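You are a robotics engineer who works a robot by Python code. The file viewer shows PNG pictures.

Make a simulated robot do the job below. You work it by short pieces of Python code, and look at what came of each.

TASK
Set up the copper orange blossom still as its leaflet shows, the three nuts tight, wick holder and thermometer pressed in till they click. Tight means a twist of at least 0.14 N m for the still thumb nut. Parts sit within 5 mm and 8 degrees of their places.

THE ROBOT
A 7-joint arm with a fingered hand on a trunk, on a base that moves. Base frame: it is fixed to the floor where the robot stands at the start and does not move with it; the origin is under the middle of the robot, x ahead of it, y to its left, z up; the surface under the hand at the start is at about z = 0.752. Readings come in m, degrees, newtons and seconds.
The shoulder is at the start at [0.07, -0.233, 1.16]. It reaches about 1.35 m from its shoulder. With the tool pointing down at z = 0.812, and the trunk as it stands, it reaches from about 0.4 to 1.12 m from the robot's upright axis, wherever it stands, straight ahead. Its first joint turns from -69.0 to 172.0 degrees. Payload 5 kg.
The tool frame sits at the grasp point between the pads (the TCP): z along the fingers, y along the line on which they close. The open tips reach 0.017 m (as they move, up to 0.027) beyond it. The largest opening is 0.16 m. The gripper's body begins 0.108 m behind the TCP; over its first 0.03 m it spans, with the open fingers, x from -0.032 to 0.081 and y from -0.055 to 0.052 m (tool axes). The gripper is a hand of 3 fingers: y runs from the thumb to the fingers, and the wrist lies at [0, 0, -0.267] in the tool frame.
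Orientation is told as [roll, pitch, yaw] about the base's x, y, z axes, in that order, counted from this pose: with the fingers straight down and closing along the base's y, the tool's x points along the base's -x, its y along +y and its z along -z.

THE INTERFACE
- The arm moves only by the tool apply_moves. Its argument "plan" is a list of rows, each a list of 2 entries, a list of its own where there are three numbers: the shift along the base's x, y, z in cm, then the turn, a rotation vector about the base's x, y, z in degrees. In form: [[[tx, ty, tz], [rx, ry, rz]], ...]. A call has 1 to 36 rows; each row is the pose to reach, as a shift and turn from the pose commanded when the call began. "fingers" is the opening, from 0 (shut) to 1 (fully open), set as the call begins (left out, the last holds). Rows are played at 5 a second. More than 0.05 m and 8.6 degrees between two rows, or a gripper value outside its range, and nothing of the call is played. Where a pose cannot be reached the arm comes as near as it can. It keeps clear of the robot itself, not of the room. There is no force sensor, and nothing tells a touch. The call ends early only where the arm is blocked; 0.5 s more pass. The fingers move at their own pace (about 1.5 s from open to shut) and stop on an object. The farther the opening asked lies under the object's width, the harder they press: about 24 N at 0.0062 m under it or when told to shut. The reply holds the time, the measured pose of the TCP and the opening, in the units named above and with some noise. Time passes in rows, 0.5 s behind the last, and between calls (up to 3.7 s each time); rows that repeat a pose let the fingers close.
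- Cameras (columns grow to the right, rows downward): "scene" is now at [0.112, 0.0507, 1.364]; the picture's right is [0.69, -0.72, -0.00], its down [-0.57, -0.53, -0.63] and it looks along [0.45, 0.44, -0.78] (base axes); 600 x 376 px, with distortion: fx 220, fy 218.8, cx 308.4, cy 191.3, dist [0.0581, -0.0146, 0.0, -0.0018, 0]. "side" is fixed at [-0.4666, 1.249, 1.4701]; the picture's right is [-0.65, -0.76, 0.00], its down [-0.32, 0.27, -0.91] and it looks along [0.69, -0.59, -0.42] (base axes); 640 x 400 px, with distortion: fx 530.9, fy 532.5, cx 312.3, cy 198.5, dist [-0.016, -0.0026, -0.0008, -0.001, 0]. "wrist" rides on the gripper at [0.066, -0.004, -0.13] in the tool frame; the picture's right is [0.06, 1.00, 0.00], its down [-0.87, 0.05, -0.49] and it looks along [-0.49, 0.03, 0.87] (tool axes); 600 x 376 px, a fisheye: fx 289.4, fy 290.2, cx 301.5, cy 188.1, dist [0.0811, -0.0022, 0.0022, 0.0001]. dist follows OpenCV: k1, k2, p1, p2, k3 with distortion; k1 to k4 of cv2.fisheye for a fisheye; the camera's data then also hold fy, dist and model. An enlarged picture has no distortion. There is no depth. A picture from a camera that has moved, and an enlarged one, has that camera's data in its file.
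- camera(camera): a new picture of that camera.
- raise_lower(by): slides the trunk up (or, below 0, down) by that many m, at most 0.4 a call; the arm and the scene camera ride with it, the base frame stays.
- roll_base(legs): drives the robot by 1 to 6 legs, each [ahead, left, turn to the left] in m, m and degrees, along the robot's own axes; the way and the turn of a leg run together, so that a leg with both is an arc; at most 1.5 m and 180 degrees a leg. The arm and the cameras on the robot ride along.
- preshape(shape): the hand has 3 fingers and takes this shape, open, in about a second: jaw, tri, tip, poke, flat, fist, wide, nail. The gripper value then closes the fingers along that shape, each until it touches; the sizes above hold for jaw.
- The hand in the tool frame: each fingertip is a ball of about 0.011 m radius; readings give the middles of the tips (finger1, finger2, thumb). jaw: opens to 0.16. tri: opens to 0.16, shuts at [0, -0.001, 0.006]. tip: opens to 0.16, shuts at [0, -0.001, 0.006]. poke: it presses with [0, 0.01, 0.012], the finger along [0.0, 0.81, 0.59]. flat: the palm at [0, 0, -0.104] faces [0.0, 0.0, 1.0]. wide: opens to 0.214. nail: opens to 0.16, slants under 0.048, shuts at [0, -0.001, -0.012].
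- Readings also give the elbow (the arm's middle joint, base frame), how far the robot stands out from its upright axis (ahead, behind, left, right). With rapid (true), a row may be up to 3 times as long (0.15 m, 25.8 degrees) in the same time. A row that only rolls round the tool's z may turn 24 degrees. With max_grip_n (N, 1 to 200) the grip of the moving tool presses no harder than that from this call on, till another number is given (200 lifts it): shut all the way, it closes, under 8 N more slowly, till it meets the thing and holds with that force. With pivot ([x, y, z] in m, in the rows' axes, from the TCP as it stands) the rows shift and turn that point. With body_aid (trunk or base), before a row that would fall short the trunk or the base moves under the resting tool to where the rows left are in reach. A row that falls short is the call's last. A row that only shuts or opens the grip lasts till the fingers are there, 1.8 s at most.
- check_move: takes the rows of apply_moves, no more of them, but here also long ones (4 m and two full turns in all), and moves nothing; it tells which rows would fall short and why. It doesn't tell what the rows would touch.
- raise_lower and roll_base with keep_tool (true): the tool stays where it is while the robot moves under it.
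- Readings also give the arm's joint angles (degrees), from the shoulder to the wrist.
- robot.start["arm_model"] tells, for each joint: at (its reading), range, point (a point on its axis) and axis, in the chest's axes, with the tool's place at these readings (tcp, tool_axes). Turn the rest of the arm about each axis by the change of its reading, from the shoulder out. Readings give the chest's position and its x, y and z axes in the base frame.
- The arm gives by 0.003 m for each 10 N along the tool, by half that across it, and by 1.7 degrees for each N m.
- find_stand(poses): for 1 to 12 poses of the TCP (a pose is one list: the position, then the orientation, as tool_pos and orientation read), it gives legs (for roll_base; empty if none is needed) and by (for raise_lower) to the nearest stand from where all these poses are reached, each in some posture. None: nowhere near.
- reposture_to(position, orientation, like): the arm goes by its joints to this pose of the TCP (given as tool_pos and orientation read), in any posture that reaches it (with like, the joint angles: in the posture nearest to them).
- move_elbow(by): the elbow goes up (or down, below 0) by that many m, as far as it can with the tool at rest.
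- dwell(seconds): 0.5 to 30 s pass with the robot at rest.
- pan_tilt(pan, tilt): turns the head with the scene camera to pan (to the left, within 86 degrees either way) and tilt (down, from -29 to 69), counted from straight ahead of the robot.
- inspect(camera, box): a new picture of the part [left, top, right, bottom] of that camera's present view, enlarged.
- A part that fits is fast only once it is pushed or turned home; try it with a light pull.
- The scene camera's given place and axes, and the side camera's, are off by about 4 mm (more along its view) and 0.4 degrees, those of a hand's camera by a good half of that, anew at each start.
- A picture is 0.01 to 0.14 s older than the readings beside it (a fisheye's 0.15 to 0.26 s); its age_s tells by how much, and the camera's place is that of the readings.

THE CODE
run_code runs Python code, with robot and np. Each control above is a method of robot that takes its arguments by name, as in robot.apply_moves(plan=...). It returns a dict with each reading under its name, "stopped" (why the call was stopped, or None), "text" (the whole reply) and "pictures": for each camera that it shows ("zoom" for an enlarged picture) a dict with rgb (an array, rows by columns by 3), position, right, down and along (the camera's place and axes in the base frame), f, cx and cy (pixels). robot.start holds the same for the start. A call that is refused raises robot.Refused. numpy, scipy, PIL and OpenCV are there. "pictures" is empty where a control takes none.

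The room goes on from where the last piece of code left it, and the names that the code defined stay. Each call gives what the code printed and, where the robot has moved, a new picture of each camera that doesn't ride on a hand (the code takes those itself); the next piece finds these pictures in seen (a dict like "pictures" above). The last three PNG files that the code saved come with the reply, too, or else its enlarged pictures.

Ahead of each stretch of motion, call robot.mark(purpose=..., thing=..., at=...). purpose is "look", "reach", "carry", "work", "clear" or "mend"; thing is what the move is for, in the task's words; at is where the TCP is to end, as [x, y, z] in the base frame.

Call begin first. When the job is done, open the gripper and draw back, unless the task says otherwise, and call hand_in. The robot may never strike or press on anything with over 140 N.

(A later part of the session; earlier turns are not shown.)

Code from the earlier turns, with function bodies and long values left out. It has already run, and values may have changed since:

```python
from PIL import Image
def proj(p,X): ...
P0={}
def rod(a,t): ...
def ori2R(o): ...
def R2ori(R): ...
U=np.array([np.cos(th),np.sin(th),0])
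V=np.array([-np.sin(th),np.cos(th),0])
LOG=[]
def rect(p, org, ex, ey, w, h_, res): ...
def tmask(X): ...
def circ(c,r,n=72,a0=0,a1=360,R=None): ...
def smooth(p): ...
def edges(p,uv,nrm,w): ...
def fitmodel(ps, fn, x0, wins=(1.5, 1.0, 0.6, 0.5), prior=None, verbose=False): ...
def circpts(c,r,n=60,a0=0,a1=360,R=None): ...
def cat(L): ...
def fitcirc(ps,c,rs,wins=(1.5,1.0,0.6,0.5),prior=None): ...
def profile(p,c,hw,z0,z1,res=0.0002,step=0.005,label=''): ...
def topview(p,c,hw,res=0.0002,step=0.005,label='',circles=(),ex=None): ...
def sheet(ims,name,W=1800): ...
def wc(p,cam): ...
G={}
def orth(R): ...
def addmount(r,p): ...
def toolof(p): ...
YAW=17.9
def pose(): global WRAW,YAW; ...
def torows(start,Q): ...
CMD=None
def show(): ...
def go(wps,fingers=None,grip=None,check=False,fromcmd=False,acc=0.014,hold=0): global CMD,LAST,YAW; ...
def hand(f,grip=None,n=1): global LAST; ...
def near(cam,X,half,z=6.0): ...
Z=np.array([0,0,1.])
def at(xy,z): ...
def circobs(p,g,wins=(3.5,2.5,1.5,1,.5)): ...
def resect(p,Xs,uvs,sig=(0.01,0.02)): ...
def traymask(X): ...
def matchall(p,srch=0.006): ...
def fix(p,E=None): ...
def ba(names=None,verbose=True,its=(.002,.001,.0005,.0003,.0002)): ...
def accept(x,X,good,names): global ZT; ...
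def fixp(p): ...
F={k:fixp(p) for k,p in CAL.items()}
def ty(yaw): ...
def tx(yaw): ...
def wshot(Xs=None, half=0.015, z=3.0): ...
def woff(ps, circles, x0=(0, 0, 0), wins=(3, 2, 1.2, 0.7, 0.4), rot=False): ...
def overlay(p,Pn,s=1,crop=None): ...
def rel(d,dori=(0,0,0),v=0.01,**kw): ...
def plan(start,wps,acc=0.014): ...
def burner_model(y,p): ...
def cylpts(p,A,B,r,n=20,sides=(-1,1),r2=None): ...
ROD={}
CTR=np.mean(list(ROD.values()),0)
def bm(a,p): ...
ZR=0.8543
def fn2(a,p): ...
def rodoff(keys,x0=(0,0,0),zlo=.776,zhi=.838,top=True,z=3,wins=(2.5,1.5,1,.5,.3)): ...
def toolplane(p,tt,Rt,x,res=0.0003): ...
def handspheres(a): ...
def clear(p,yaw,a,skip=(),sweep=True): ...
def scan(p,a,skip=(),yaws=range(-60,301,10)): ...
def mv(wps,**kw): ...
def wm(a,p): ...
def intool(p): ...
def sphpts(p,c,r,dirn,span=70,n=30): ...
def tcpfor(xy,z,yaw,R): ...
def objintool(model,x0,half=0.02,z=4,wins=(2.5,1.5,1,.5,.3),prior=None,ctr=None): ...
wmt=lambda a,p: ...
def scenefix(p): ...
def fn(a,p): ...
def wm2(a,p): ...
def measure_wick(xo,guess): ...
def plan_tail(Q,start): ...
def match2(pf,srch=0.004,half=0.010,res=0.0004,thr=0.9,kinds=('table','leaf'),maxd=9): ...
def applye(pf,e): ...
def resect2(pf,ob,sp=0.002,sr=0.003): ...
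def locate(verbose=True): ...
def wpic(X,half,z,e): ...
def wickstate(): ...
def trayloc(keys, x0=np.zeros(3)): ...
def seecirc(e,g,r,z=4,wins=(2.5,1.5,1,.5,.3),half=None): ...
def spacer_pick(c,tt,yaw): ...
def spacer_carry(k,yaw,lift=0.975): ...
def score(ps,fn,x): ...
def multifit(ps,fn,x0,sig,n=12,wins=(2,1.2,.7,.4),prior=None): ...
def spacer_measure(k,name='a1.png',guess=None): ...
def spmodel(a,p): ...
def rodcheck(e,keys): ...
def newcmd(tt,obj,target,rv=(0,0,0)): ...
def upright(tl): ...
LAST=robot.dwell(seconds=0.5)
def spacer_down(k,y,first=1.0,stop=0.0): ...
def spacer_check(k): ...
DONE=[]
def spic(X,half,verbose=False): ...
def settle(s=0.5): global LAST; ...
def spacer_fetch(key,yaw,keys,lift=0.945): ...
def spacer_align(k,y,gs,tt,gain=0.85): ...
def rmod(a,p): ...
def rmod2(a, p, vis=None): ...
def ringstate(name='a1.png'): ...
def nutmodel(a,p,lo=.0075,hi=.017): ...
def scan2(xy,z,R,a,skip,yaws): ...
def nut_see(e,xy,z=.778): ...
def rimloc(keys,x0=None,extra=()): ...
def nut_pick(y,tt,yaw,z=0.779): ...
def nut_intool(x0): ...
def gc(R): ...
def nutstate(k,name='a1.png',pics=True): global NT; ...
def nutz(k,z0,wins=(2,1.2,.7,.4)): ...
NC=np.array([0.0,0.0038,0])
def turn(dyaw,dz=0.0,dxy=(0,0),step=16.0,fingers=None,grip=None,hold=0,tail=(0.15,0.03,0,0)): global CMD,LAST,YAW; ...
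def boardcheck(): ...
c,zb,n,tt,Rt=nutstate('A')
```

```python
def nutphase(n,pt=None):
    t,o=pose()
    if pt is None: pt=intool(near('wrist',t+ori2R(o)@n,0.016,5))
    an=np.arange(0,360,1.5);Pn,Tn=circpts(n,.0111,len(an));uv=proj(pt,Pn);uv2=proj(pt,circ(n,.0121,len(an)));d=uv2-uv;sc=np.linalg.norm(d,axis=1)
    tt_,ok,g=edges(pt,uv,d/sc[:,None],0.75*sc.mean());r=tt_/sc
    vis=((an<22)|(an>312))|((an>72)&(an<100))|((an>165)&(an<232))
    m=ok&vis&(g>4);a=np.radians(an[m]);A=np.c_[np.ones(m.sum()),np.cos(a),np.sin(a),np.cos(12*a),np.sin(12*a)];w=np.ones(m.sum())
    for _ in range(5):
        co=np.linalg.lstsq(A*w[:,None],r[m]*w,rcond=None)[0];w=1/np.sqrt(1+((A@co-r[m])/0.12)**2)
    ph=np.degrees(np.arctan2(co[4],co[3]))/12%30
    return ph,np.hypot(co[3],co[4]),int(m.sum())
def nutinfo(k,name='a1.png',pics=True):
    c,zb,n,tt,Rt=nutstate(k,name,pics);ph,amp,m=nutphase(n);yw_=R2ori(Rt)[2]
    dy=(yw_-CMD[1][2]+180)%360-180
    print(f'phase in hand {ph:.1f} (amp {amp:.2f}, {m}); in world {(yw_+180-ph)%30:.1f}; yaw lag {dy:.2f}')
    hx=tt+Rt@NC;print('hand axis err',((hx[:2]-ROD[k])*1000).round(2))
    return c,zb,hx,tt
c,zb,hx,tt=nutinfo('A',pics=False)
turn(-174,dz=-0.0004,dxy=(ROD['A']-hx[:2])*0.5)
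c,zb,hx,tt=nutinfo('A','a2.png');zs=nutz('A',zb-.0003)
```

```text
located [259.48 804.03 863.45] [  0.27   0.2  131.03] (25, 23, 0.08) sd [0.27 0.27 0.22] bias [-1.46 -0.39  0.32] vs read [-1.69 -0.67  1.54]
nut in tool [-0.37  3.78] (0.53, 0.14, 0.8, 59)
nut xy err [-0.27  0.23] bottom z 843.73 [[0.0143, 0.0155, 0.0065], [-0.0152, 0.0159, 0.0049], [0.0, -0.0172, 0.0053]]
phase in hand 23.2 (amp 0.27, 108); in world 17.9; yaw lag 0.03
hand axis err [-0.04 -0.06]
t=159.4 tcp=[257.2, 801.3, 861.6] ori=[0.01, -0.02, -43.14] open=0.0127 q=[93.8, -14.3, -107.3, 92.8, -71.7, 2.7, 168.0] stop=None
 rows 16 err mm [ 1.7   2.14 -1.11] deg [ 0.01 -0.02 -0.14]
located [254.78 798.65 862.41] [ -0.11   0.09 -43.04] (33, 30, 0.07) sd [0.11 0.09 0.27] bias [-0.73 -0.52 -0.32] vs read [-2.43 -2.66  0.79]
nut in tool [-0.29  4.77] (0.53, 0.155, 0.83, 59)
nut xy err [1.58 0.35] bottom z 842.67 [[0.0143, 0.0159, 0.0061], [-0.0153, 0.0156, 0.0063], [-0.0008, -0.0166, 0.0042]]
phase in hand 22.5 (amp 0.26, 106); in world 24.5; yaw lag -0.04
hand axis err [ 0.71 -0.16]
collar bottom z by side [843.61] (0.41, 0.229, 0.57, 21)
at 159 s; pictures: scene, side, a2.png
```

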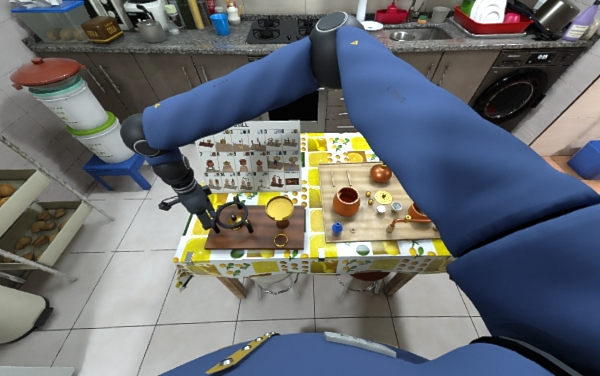

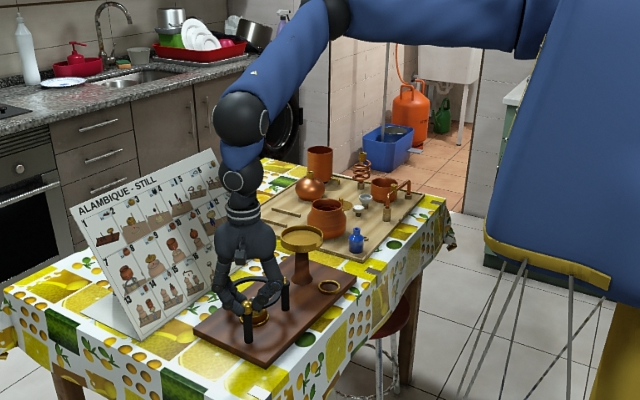

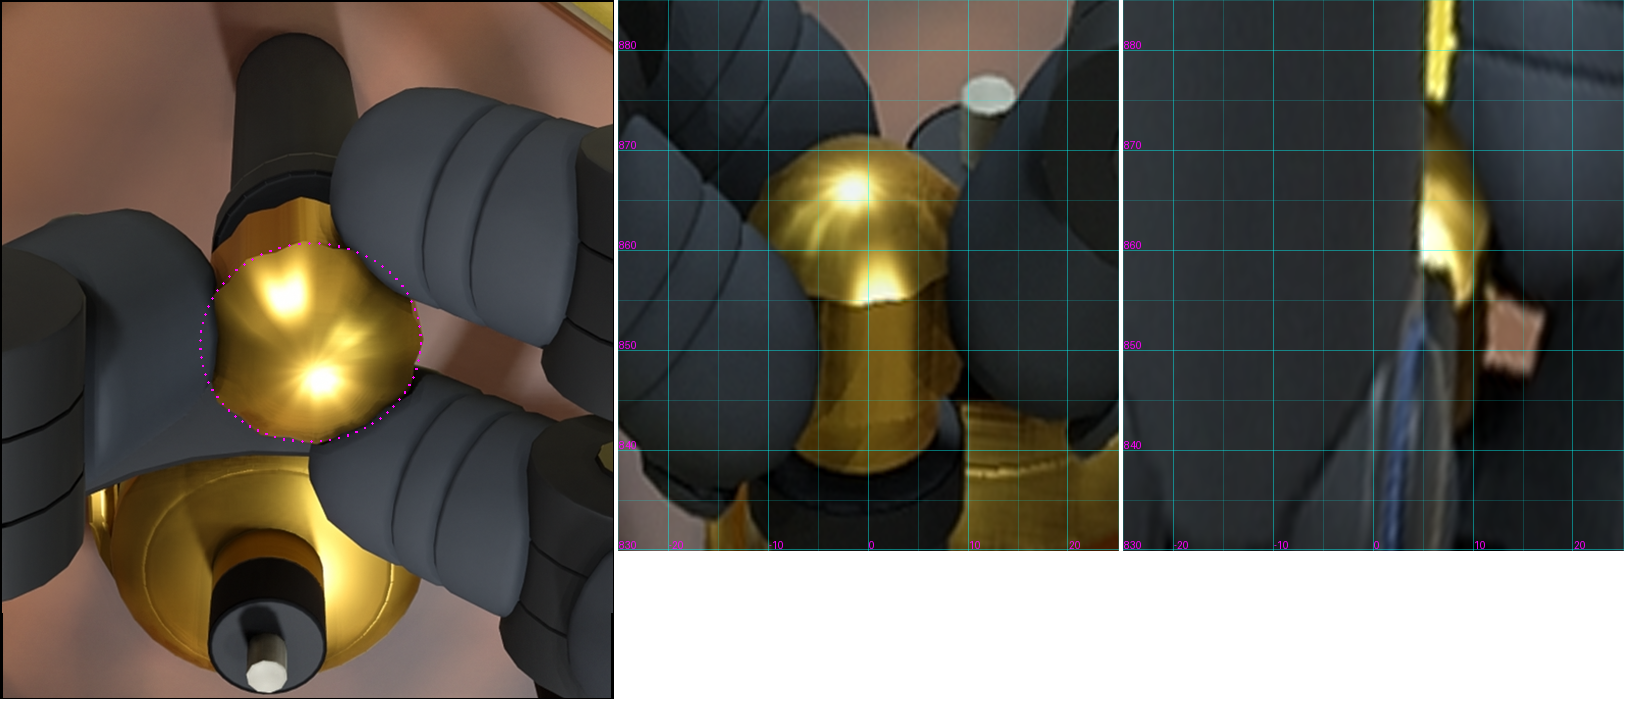

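```python
boardcheck()
def rodsnow(keys):
    out={}
    for j in keys:
        ps=[fix(near('side',at(ROD[j],.845),0.02)),spic(at(ROD[j],.845),0.02)]
        yr,q=fitmodel(ps,lambda a,p:cat([cylpts(p,at(a,.8445),at(a,.852),.0029,12),circpts(at(a,ZR),.002,16)]),ROD[j],wins=(2,1.5,1,.6,.4));print(' rod',j,((yr-ROD[j])*1000).round(2),q);out[j]=yr
    return out
rodsnow('BC')
psd=fix(near('side',at(CTR,.80),(0.12,0.12,0.06)))
ref=F['side0'];im=rect(psd,at(CTR,.7729)+0.11*U+0.12*V,-V,-U,800,700,0.0003);im0=rect(ref,at(CTR,.7729)+0.11*U+0.12*V,-V,-U,800,700,0.0003)
mix=np.dstack([im[...,0],im0[...,0],im0[...,0]]);sheet([Image.fromarray(mix),Image.fromarray(psd['rgb'])],'a1.png')
```

```text
board: big ring [0.39 0.35] (0.183, 0.63, 73) small ring [0.02 0.56] (0.115, 0.79, 118)
 rod B [0.73 0.34] (0.136, 0.75, 48)
 rod C [0.42 0.52] (0.118, 0.72, 69)
at 159 s; pictures: a1.png
```

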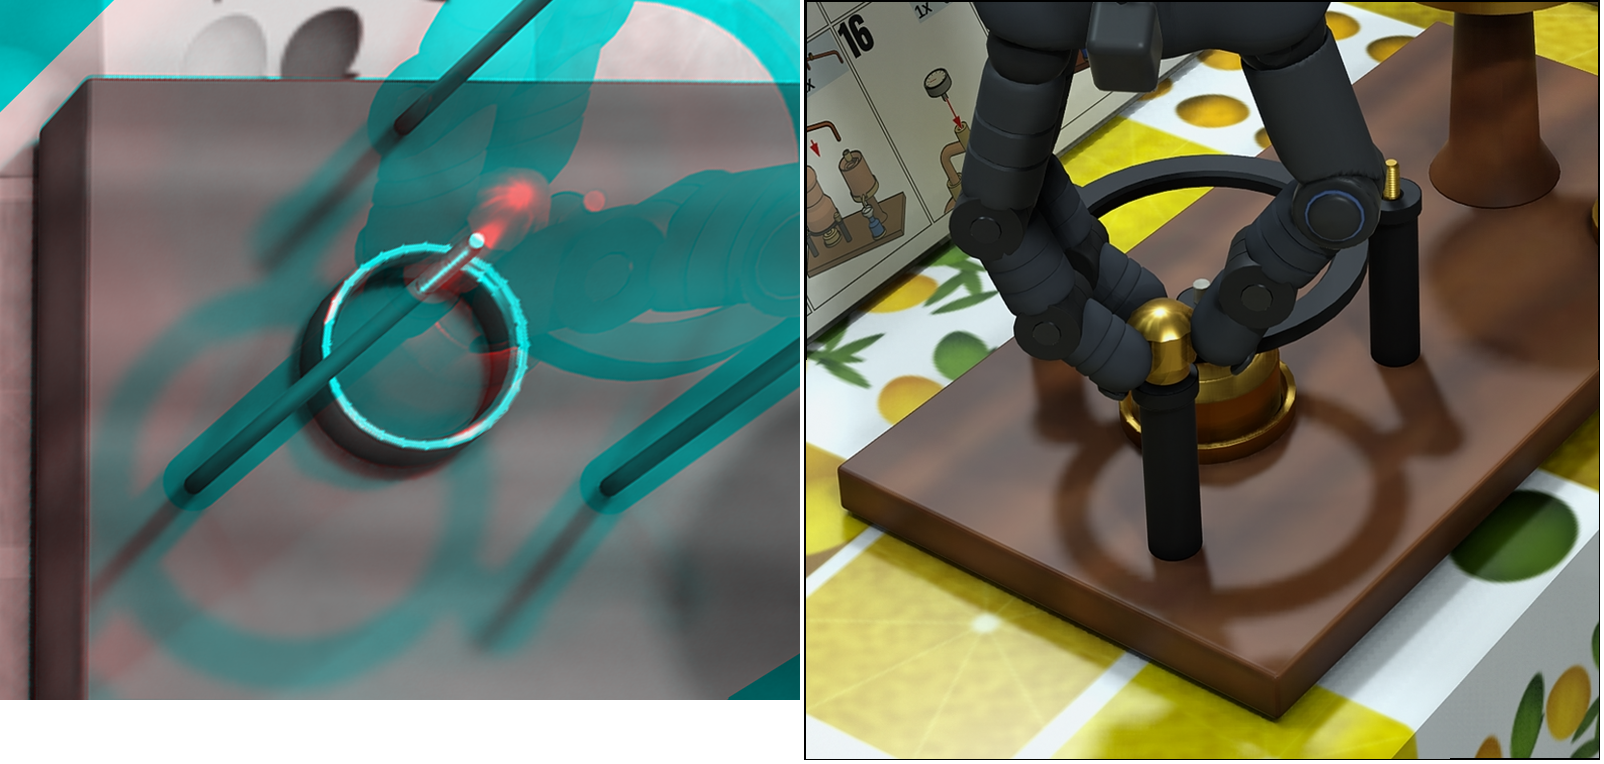

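```python
thb=np.radians(17.2);Ub=np.array([np.cos(thb),np.sin(thb),0]);Vb=np.array([-np.sin(thb),np.cos(thb),0])
CTR0=CTR.copy();ROD0={k:v.copy() for k,v in ROD.items()};DISH0=G['dish'].copy();RS0=G['ringS'].copy()
def line(A,B,n=40):
    A=np.asarray(A,float);B=np.asarray(B,float);s=np.linspace(0.03,0.97,n)[:,None];return A+(B-A)*s,np.tile((B-A)/np.linalg.norm(B-A),(n,1))
def bpts(ex,p):
    c=at(CTR0,.7729);u0,u1,v0,v1=ex;P=lambda u,v:c+u*Ub+v*Vb
    L=[line(P(u1,v0),P(u1,v1)),line(P(u0,v0),P(u1,v0),25)]
    if p['cam']=='scene': L.append(line(P(u0,v1),P(u1,v1),25))
    return cat(L)
vs=[F[k] for k in ['side0','scene1','scene2']]
cc=np.array([P0[k]-at(CTR0,0) for k in ['c1','c2','c3','c4']]);print(cc@Ub,cc@Vb)
BEX={}
for cam,vv in [('side',vs[:1]),('scene',vs[1:])]:
    y,q=fitmodel(vv,bpts,[-.1,.087,-.263,.095],wins=(2.5,1.5,1,.6,.4),prior=[.01]*4);print(y*1000,q);BEX[cam]=y
BP=np.zeros(3)
def bxf(X,b):
    X=np.asarray(X,float);c=np.r_[CTR0,0][:X.shape[-1]];Rz=rod(Z,b[2])[:X.shape[-1],:X.shape[-1]];return (X-c)@Rz.T+c+np.r_[b[:2],0][:X.shape[-1]]
def boardmodel(b,p):
    L=[bpts(BEX[p['cam']],p),circpts(RS0[:3],RS0[3],40)]+([circpts(DISH0[:3],r,60) for r in DISH0[3:]] if 'cond' not in DONE else [])
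    Pn,Tn=cat(L);return bxf(Pn,b),Tn
def board(pics=None):
    global BP,CTR
    c=at(CTR0,.80)-0.085*Vb
    ps=[fix(near('side',c,(0.17,0.2,0.06))),spic(c,(0.17,0.22,0.06))]
    BP,q=fitmodel(ps,boardmodel,BP,wins=(2.5,1.5,1,.6,.4));print('board shift',(BP[:2]*1000).round(2),'turn',round(np.degrees(BP[2]),3),q)
    CTR=bxf(CTR0,BP)
    for k in ROD0: ROD[k]=bxf(ROD0[k],BP)
    G['dish']=np.r_[bxf(DISH0[:3],BP),DISH0[3:]];G['ringS']=np.r_[bxf(RS0[:3],BP),RS0[3:]]
    if pics: sheet([overlay(p,boardmodel(BP,p)[0]) for p in ps],pics,W=2200)
print(fitmodel(vs,boardmodel,np.zeros(3),wins=(1,.6,.4)))
board('a1.png');print({k:(ROD[k]-ROD0[k])*1000 for k in ROD})
```

```text
[-0.1001  0.0873  0.0862 -0.1012] [ 0.0945  0.0942 -0.263  -0.2637]
[-100.       86.0828 -264.0897   94.9998] (0.051, 0.98, 62)
[ -99.9939   86.1565 -263.4526   94.4064] (0.047, 0.98, 150)
(array([ 0.    ,  0.    , -0.0003]), (0.066, 0.91, 650))
board shift [0.75 0.49] turn -0.218 (0.099, 0.91, 403)
{'A': array([0.9375, 0.6943]), 'B': array([0.8317, 0.2323]), 'C': array([0.4843, 0.5552])}
at 159 s; pictures: a1.png
```

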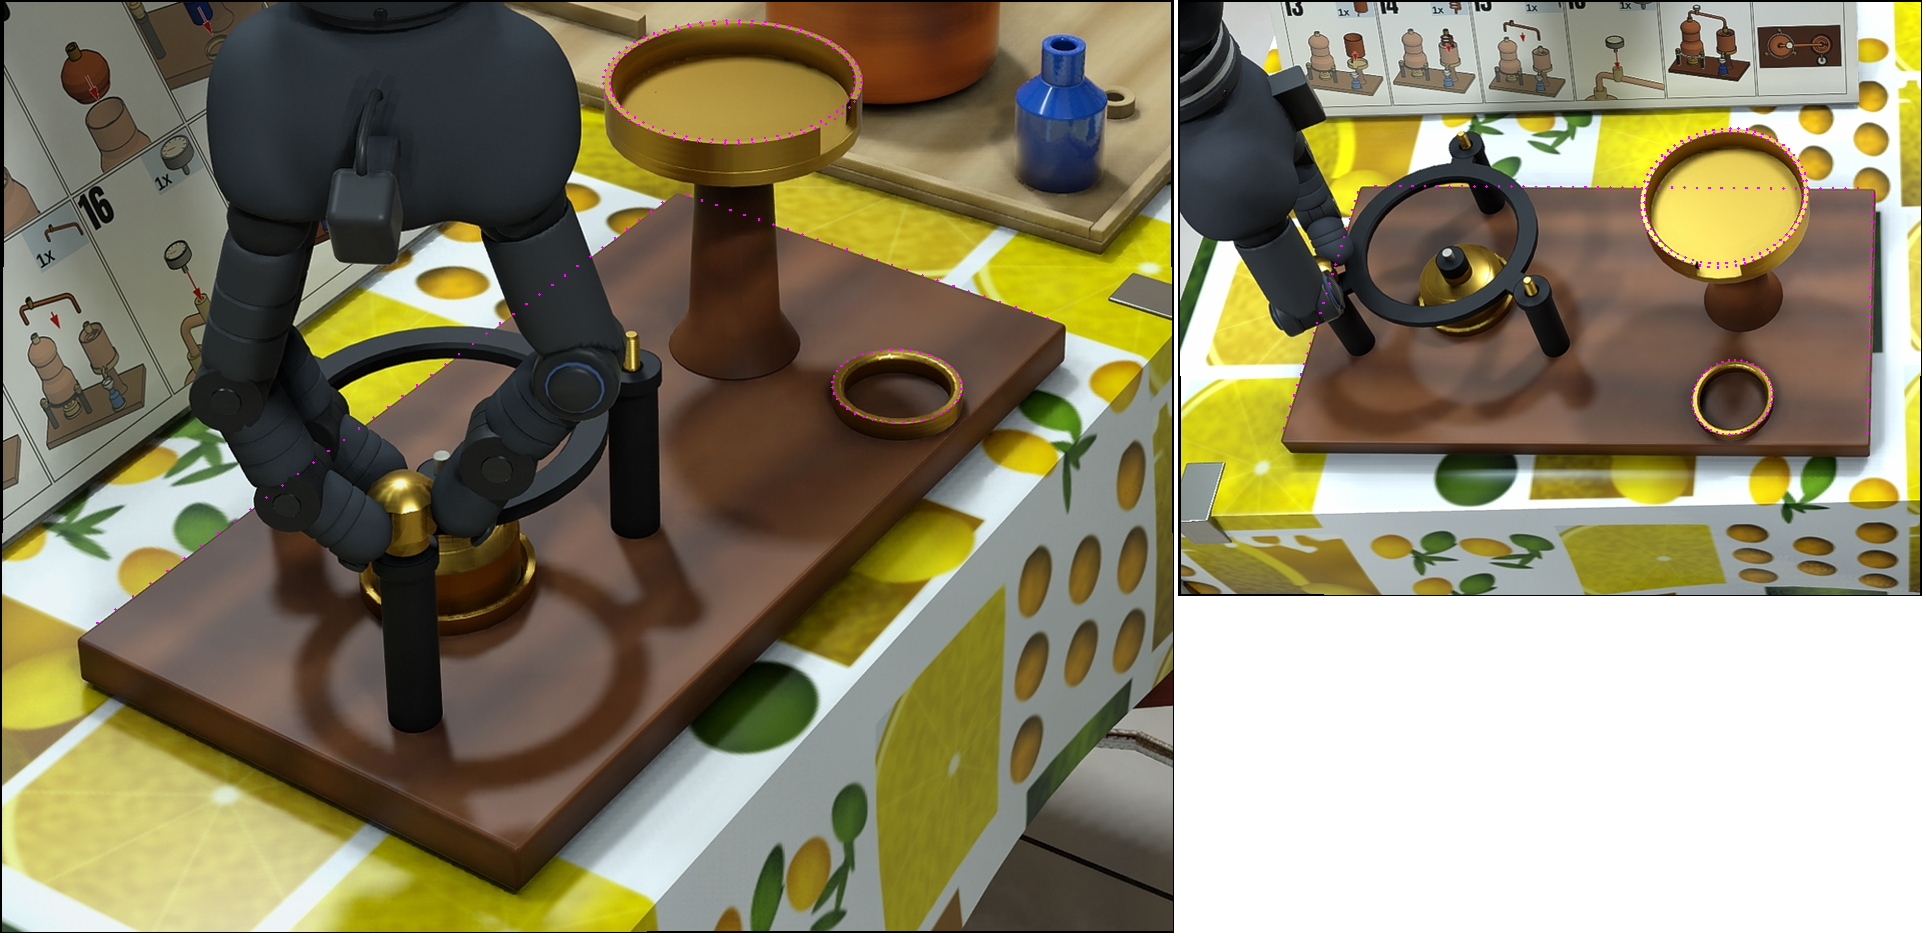

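```python
def regrip(k,yaw_to,grip=6,dxy=(0,0),dz=0):
    turn(yaw_to-CMD[1][2],dz=dz,dxy=dxy,step=22,fingers=0.19,hold=2,tail=(0.1,0))
    hand(0,grip=grip)
regrip('A',286,dxy=(0.0002,0.0003))
c,zb,hx,tt=nutinfo('A',pics=False)
turn(-328,dz=-0.0008,dxy=(ROD['A']-hx[:2])*0.5,step=18)
board();c,zb,hx,tt=nutinfo('A');zs=nutz('A',zb)
```

```text
t=164.7 tcp=[255.8, 803.4, 861.2] ori=[0.12, 0.23, 285.95] open=0.0312 q=[108.2, -20.2, -121.4, 95.7, -50.8, 13.1, -152.2] stop=None
 rows 20 err mm [ 1.17  2.15 -1.48] deg [ 0.12  0.23 -0.05]
t=166.4 tcp=[255.9, 802.9, 860.6] ori=[0.09, 0.16, 285.85] open=0.0109 q=[108.2, -20.2, -121.4, 95.7, -50.8, 13.1, -152.2] stop=None
 tips [[14.9, 16.2, 6.0], [-14.3, 16.2, 5.8], [-0.2, -17.5, 4.7]]
located [253.82 800.59 861.47] [ -0.04   0.11 285.9 ] (36, 27, 0.11) sd [0.1  0.12 0.13] bias [-0.82 -0.62 -1.26] vs read [-2.09 -2.27  0.85]
nut in tool [-0.3   4.56] (0.61, 0.143, 0.73, 70)
nut xy err [ 0.7  -0.73] bottom z 841.74 [[0.0149, 0.0162, 0.006], [-0.0143, 0.0162, 0.0058], [-0.0002, -0.0175, 0.0047]]
phase in hand 21.4 (amp 0.27, 102); in world 24.5; yaw lag -0.10
hand axis err [-0.12 -0.66]
t=171.4 tcp=[257.0, 801.4, 860.7] ori=[0.06, 0.21, -42.06] open=0.0099 q=[91.5, -13.6, -105.1, 92.6, -74.3, 0.5, 166.1] stop=None
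 rows 24 err mm [ 1.15  1.66 -1.27] deg [ 0.06  0.21 -0.06]
board shift [0.78 0.46] turn -0.214 (0.098, 0.91, 400)
located [255.08 798.74 860.95] [  0.02   0.25 -42.08] (30, 27, 0.06) sd [0.11 0.07 0.21] bias [-0.73 -1.01 -0.98] vs read [-1.88 -2.67  0.29]
nut in tool [-0.45  4.59] (0.61, 0.149, 0.76, 67)
nut xy err [ 0.88 -0.4 ] bottom z 841.22 [[0.0152, 0.0167, 0.0071], [-0.0147, 0.0161, 0.007], [0.0002, -0.016, 0.0046]]
phase in hand 6.9 (amp 0.27, 108); in world 11.0; yaw lag -0.08
hand axis err [ 0.01 -0.68]
collar bottom z by side [842.22] (0.75, 0.069, 1.0, 25)
at 171 s; pictures: scene, side, a1.png
```

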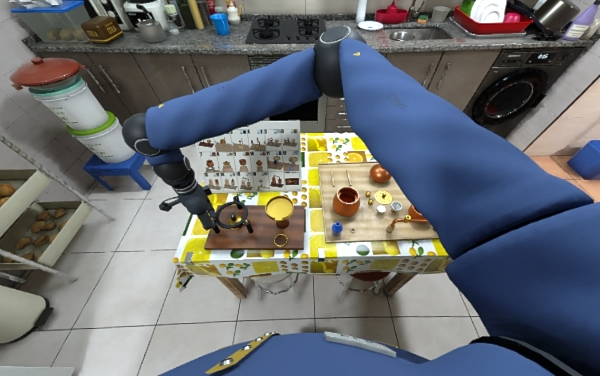

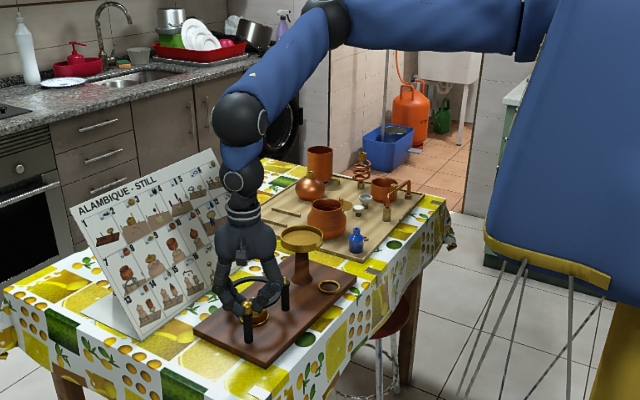

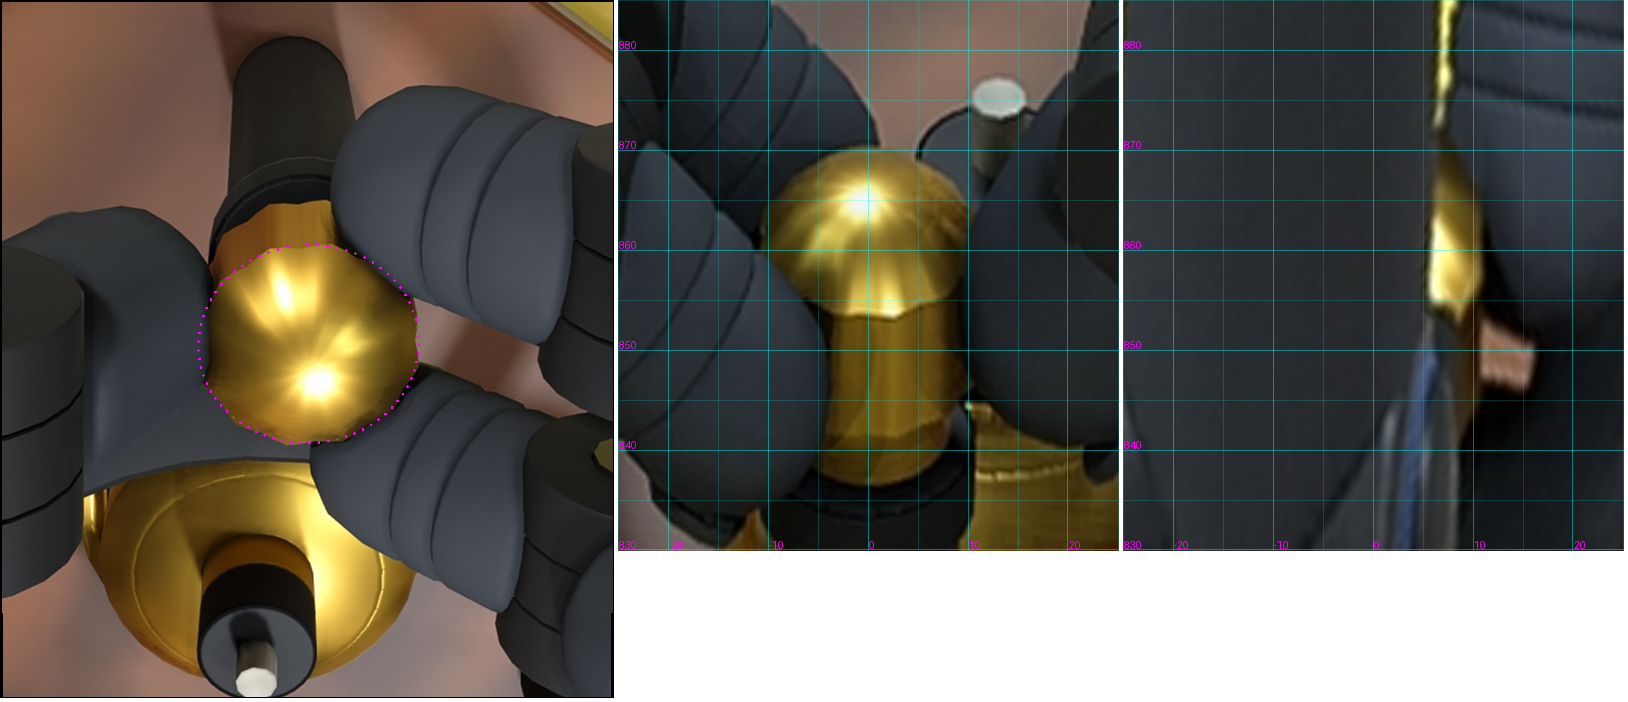

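```python
regrip('A',286,grip=9,dxy=(0.0,0.0004))
c,zb,hx,tt=nutinfo('A',pics=False)
turn(-195,dz=-0.0003,dxy=(ROD['A']-hx[:2])*0.5,step=18)
board();c,zb,hx,tt=nutinfo('A');zs=nutz('A',.8417)
```

```text
t=176.8 tcp=[256.6, 804.4, 861.2] ori=[0.17, 0.19, 286.04] open=0.0292 q=[108.0, -20.3, -121.4, 95.4, -51.0, 13.0, -152.4] stop=None
 rows 20 err mm [ 1.86  2.51 -0.73] deg [0.17 0.19 0.04]
t=178.1 tcp=[256.3, 804.5, 860.5] ori=[0.17, 0.13, 286.05] open=0.0098 q=[108.0, -20.3, -121.4, 95.4, -51.0, 13.0, -152.4] stop=None
 tips [[14.8, 14.7, 6.0], [-15.0, 17.6, 6.8], [-0.5, -17.9, 5.2]]
located [253.66 801.96 862.02] [  0.13   0.05 285.93] (29, 23, 0.12) sd [0.16 0.12 0.16] bias [-1.04  0.02  0.09] vs read [-2.64 -2.55  1.56]
nut in tool [-0.8   3.73] (0.58, 0.155, 0.75, 67)
nut xy err [-0.14 -0.03] bottom z 842.3 [[0.0148, 0.0147, 0.006], [-0.015, 0.0176, 0.0068], [-0.0005, -0.0179, 0.0052]]
phase in hand 4.9 (amp 0.27, 106); in world 11.0; yaw lag -0.07
hand axis err [-0.3   0.75]
t=181.4 tcp=[262.3, 802.5, 860.6] ori=[0.42, 0.05, 91.09] open=0.0097 q=[94.3, -14.5, -108.4, 92.0, -70.4, 3.5, 33.3] stop=None
 rows 16 err mm [-0.04 -0.15 -1.05] deg [0.42 0.05 0.09]
board shift [0.77 0.42] turn -0.214 (0.088, 0.9, 397)
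located [261.43 801.91 860.98] [ 0.43  0.05 91.05] (33, 29, 0.08) sd [0.18 0.29 0.36] bias [-0.87 -0.77 -0.65] vs read [-0.83 -0.61  0.4 ]
nut in tool [-0.92  3.76] (0.54, 0.158, 0.73, 64)
nut xy err [0.04 0.54] bottom z 841.28 [[0.0148, 0.0144, 0.0065], [-0.0149, 0.016, 0.0068], [-0.0005, -0.0179, 0.0052]]
phase in hand 29.9 (amp 0.25, 108); in world 1.2; yaw lag 0.05
hand axis err [ 0.03 -0.38]
collar bottom z by side [842.9] (0.13, 0.073, 0.86, 7)
at 181 s; pictures: scene, side, a1.png
```

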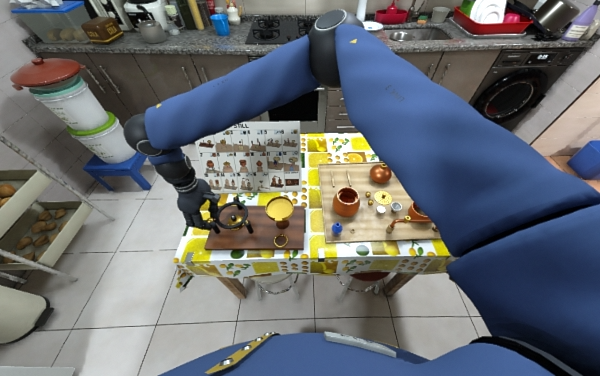

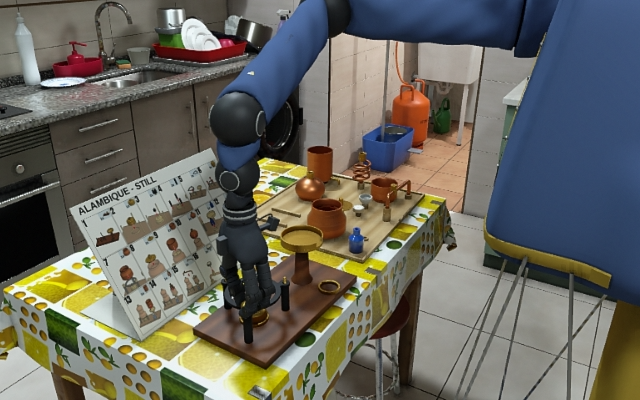

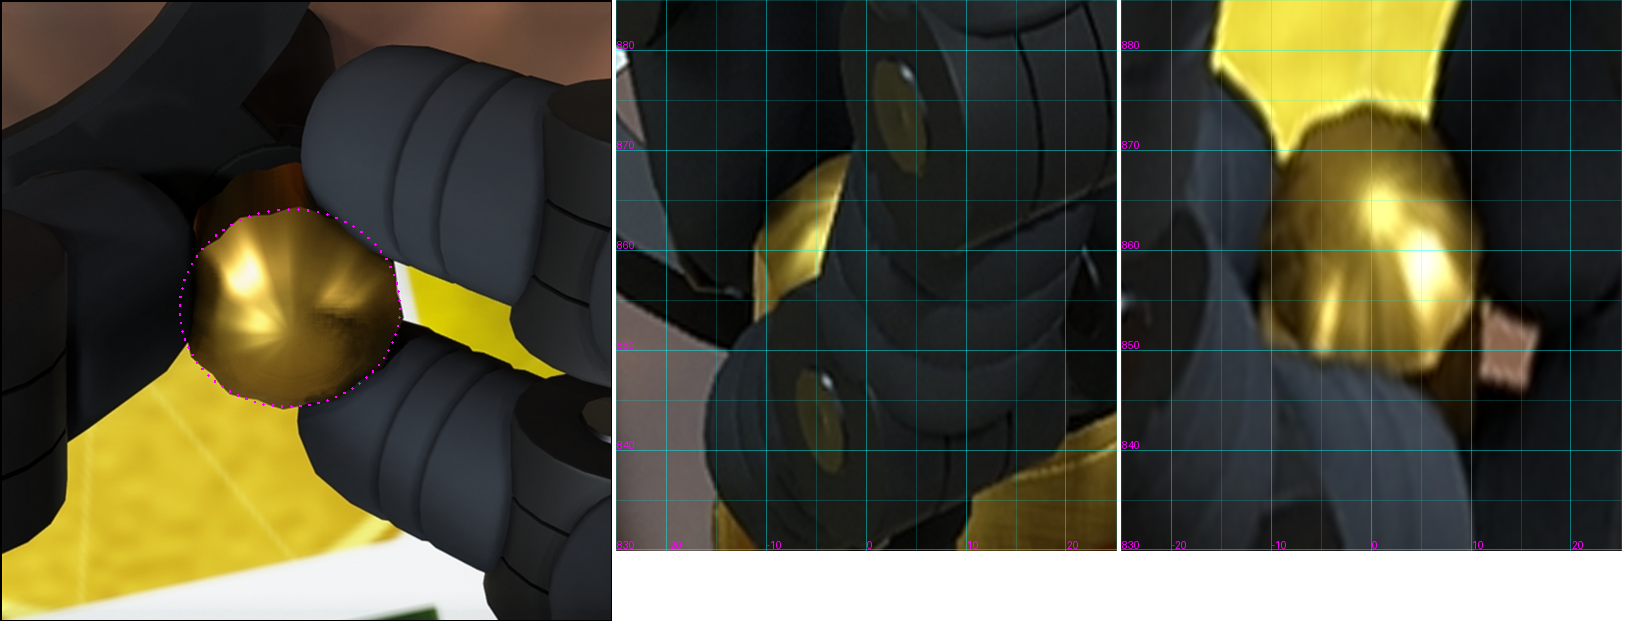

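```python
turn(-73,dz=-0.0002,step=14)
board();c,zb,hx,tt=nutinfo('A');zs=nutz('A',.8415)
```

```text
t=183.7 tcp=[258.5, 799.9, 860.4] ori=[0.13, 0.17, 17.54] open=0.0099 q=[94.4, -14.3, -108.5, 92.9, -70.1, 3.2, 107.3] stop=None
 rows 11 err mm [-1.15  0.87 -1.01] deg [ 0.13  0.17 -0.46]
board shift [1.14 0.66] turn -0.311 (0.099, 0.92, 392)
located [258.95 798.26 860.58] [ 0.13  0.22 17.67] (63, 52, 0.1) sd [0.05 0.05 0.06] bias [-0.73 -0.73 -0.85] vs read [ 0.43 -1.6   0.16]
nut in tool [-1.    4.63] (0.49, 0.185, 0.74, 62)
nut xy err [0.44 0.44] bottom z 840.86 [[0.0148, 0.0144, 0.0065], [-0.0149, 0.016, 0.0068], [0.0, -0.0163, 0.0035]]
phase in hand 28.2 (amp 0.28, 108); in world 19.5; yaw lag -0.33
hand axis err [-0.26 -0.66]
collar bottom z by side [844.55] (0.08, 0.246, 0.56, 9)
at 184 s; pictures: scene, side, a1.png
```

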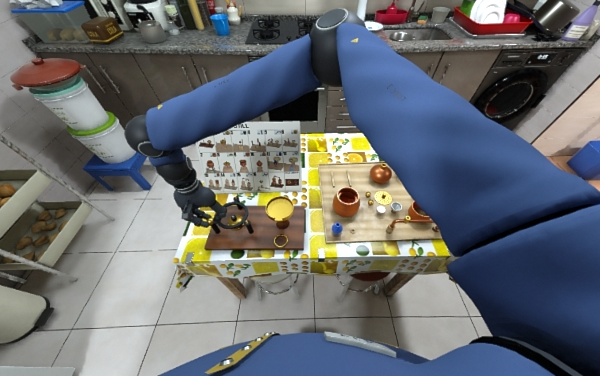

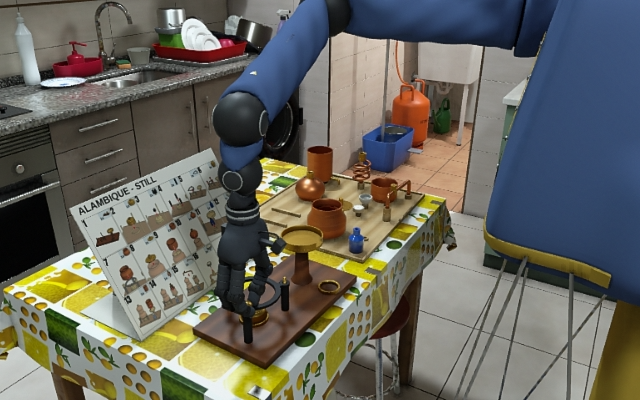

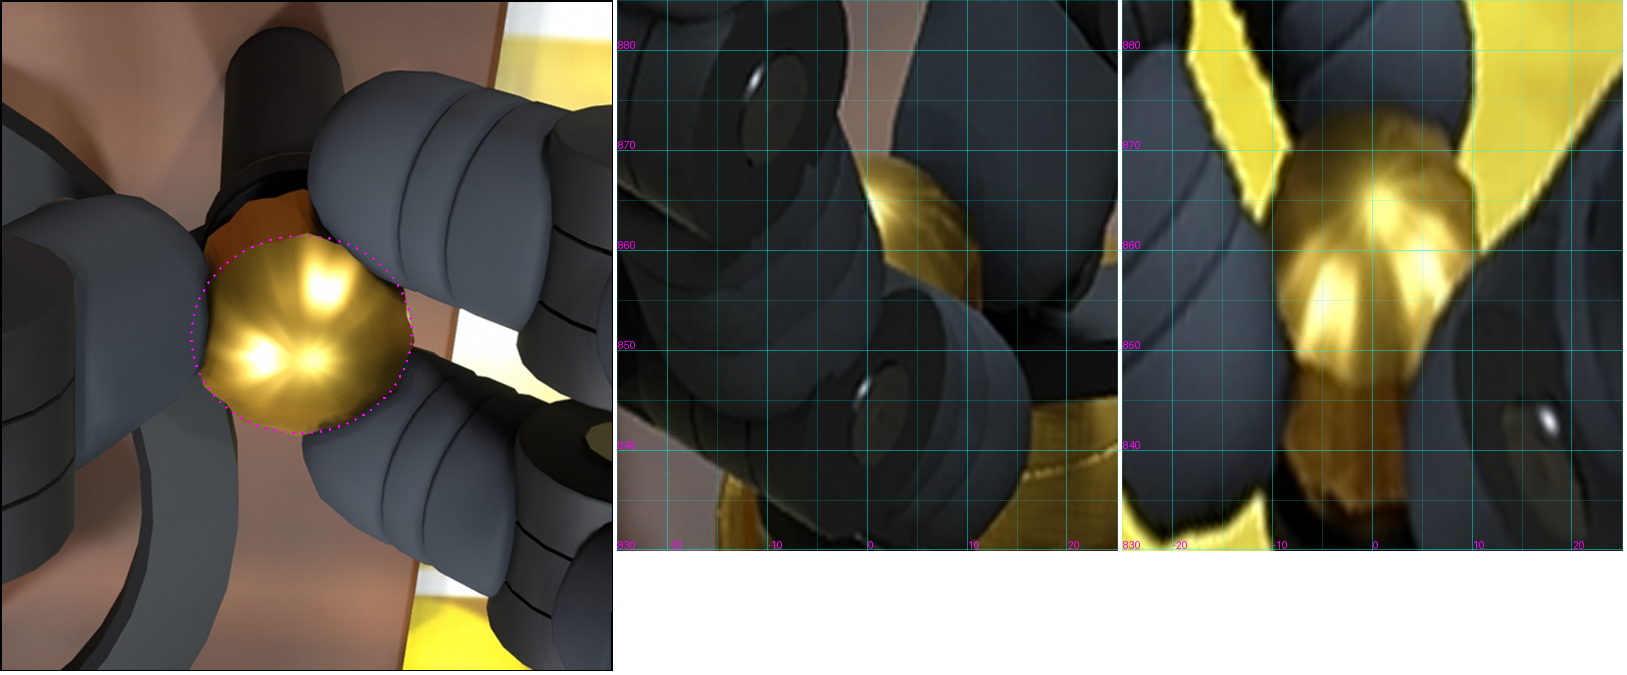

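```python
turn(-45,dz=-0.0001,dxy=(0.0001,0.0003),step=8)
board();c,zb,hx,tt=nutinfo('A');zs=nutz('A',.8415)
```

```text
t=186.4 tcp=[257.6, 801.8, 859.6] ori=[0.28, 0.11, -27.02] open=0.0092 q=[92.7, -13.9, -106.2, 92.8, -72.9, 1.4, 151.5] stop=None
 rows 11 err mm [ 0.74  2.28 -1.73] deg [ 0.28  0.11 -0.02]
board shift [1.16 0.61] turn -0.306 (0.091, 0.93, 401)
located [255.77 798.82 860.7 ] [  0.19   0.13 -26.93] (29, 22, 0.15) sd [0.13 0.08 0.22] bias [-1.1  -0.7  -0.63] vs read [-1.84 -2.98  1.1 ]
nut in tool [-0.98  4.41] (0.54, 0.168, 0.72, 64)
nut xy err [ 0.56 -0.17] bottom z 840.98 [[0.0148, 0.0144, 0.0065], [-0.0149, 0.016, 0.0068], [0.0, -0.0163, 0.0035]]
phase in hand 27.4 (amp 0.26, 104); in world 5.7; yaw lag 0.07
hand axis err [-0.59 -0.27]
collar bottom z by side [841.18] (0.47, 0.046, 0.94, 18)
at 186 s; pictures: scene, side, a1.png
```

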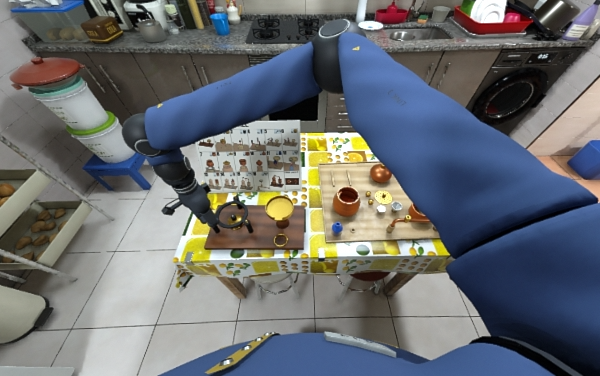

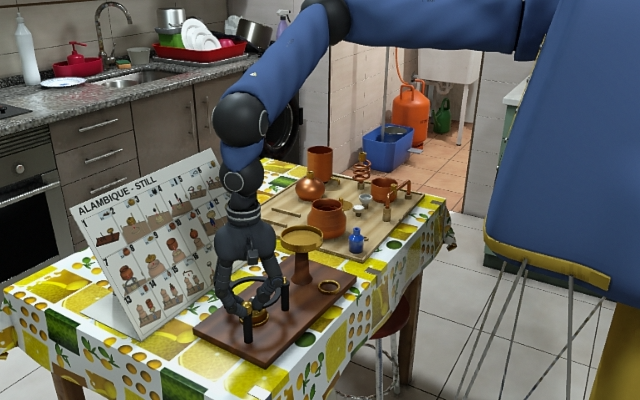

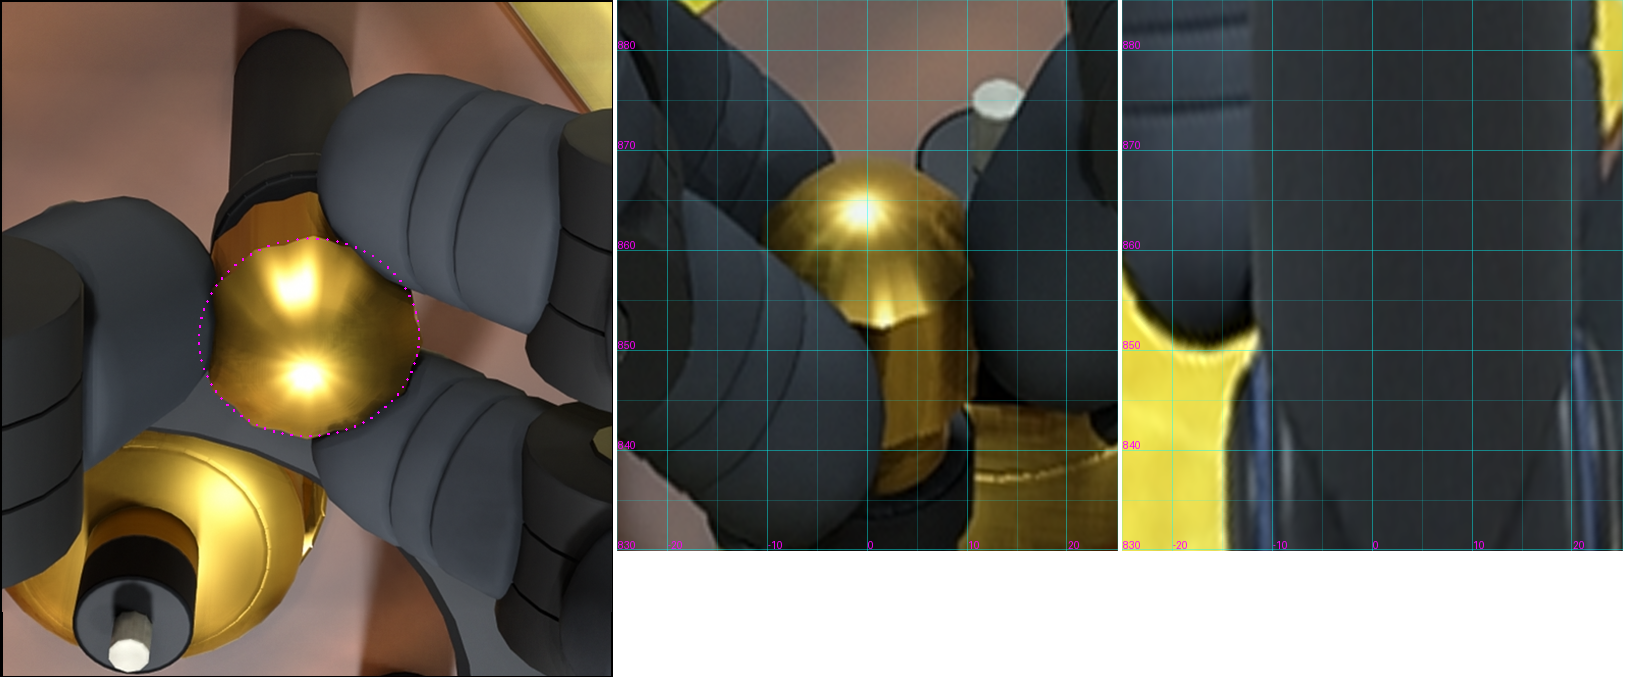

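```python
regrip('A',180,grip=12,dxy=(0.0003,0.0002))
c,zb,hx,tt=nutinfo('A',pics=False)
turn(-75,dz=-0.0002,step=12)
board();c,zb,hx,tt=nutinfo('A')
```

```text
t=190.8 tcp=[259.9, 807.7, 860.1] ori=[0.21, -0.1, 180.14] open=0.0319 q=[107.1, -20.6, -121.5, 93.9, -51.7, 13.5, -47.6] stop=None
 rows 15 err mm [ 1.03  0.79 -1.2 ] deg [ 0.21 -0.1   0.14]
t=193.0 tcp=[260.1, 808.0, 859.5] ori=[0.24, -0.09, 179.98] open=0.0117 q=[107.2, -20.5, -121.5, 94.1, -51.7, 13.5, -47.5] stop=None
 tips [[14.0, 15.9, 6.0], [-15.4, 15.4, 5.7], [-0.2, -17.5, 4.1]]
few landmarks 4
nut in tool [-0.69  4.3 ] (0.59, 0.14, 0.75, 65)
nut xy err [1.28 1.26] bottom z 839.81 [[0.014, 0.0159, 0.006], [-0.0154, 0.0154, 0.0057], [-0.0002, -0.0175, 0.0041]]
phase in hand 24.2 (amp 0.26, 106); in world 5.8; yaw lag -0.02
hand axis err [1.96 1.76]
t=195.4 tcp=[263.3, 804.2, 859.3] ori=[0.17, 0.15, 105.24] open=0.0107 q=[96.1, -15.3, -110.0, 92.0, -68.4, 5.1, 20.0] stop=None
 rows 12 err mm [ 0.7   0.07 -1.79] deg [0.17 0.15 0.24]
board shift [1.13 0.67] turn -0.307 (0.098, 0.91, 405)
located [261.99 803.71 860.76] [  0.24   0.22 105.19] (33, 31, 0.06) sd [0.18 0.2  0.22] bias [-0.58 -0.38 -0.37] vs read [-1.28 -0.44  1.42]
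nut in tool [-0.29  4.23] (0.58, 0.175, 0.75, 63)
nut xy err [-0.22  0.33] bottom z 841.05 [[0.014, 0.0159, 0.006], [-0.0154, 0.0154, 0.0057], [-0.0002, -0.0165, 0.0044]]
phase in hand 22.7 (amp 0.27, 108); in world 22.5; yaw lag 0.19
hand axis err [0.27 0.17]
at 195 s; pictures: scene, side, a1.png
```

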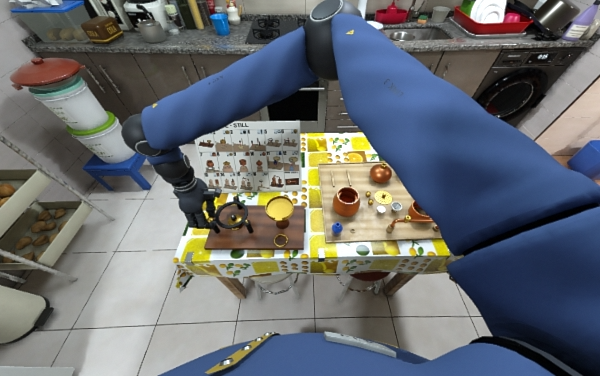

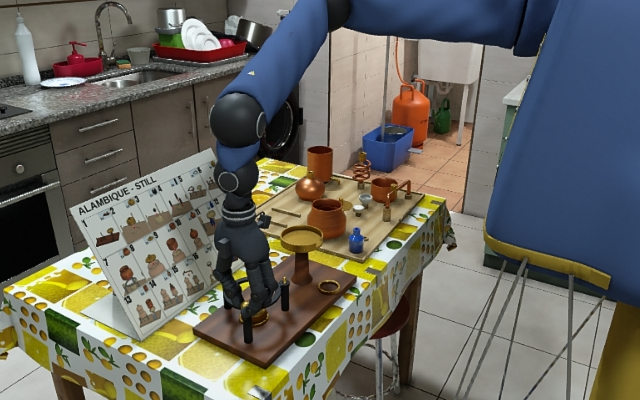

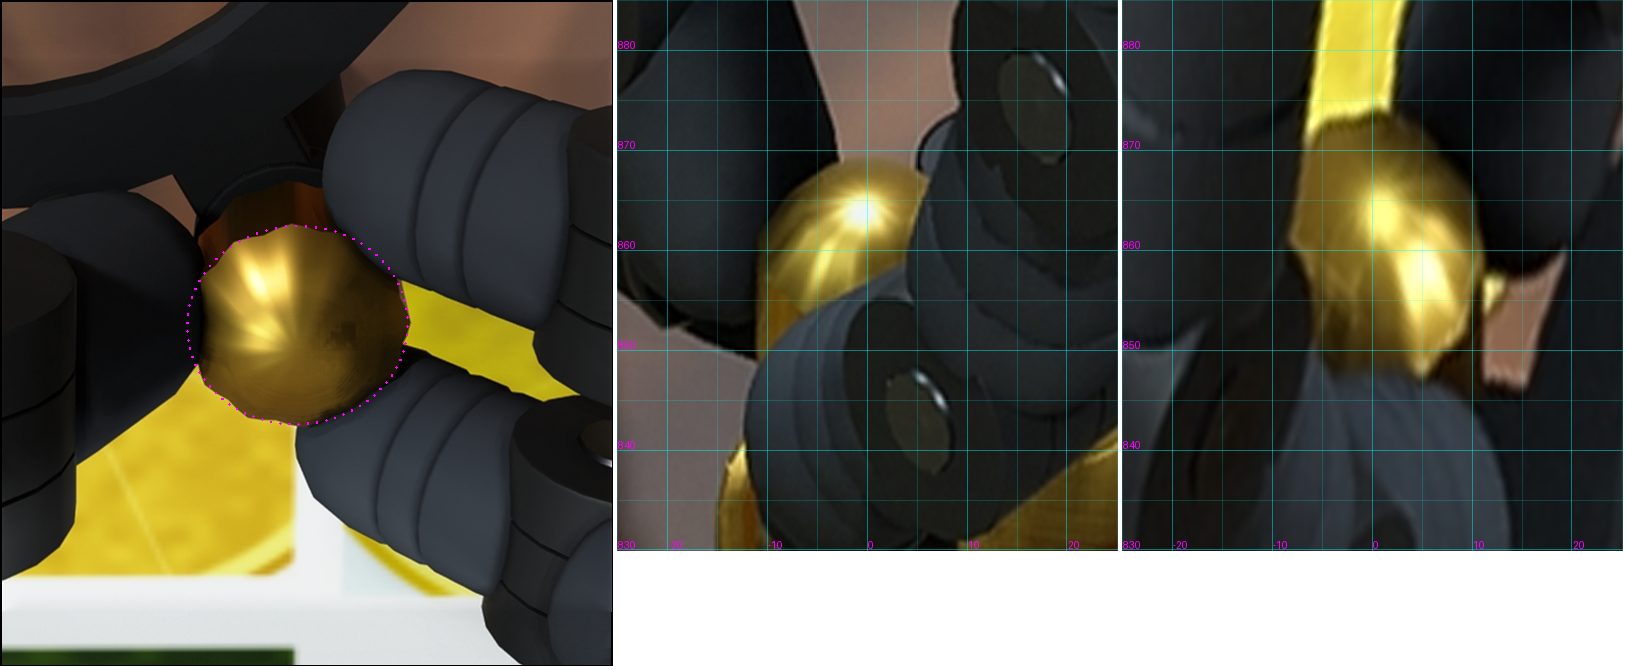

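```python
turn(-45,dz=-0.0001,step=8)
board();c,zb,hx,tt=nutinfo('A')
```

```text
t=197.7 tcp=[262.2, 801.1, 860.7] ori=[0.24, 0.15, 59.87] open=0.0106 q=[94.2, -14.3, -107.9, 92.2, -71.0, 3.4, 64.3] stop=None
 rows 11 err mm [-0.03 -0.06 -0.38] deg [ 0.24  0.15 -0.13]
board shift [1.25 0.51] turn -0.301 (0.098, 0.88, 380)
located [261.78 800.34 860.53] [ 0.15  0.21 60.01] (21, 18, 0.11) sd [0.16 0.12 0.21] bias [-0.41 -0.86 -0.5 ] vs read [-0.38 -0.81 -0.12]
nut in tool [-0.28  4.45] (0.41, 0.175, 0.75, 60)
nut xy err [-0.11  0.43] bottom z 840.81 [[0.014, 0.0159, 0.006], [-0.0147, 0.0157, 0.0053], [0.0001, -0.0158, 0.005]]
phase in hand 22.9 (amp 0.27, 108); in world 7.2; yaw lag 0.01
hand axis err [ 0.32 -0.14]
at 198 s; pictures: scene, side, a1.png
```

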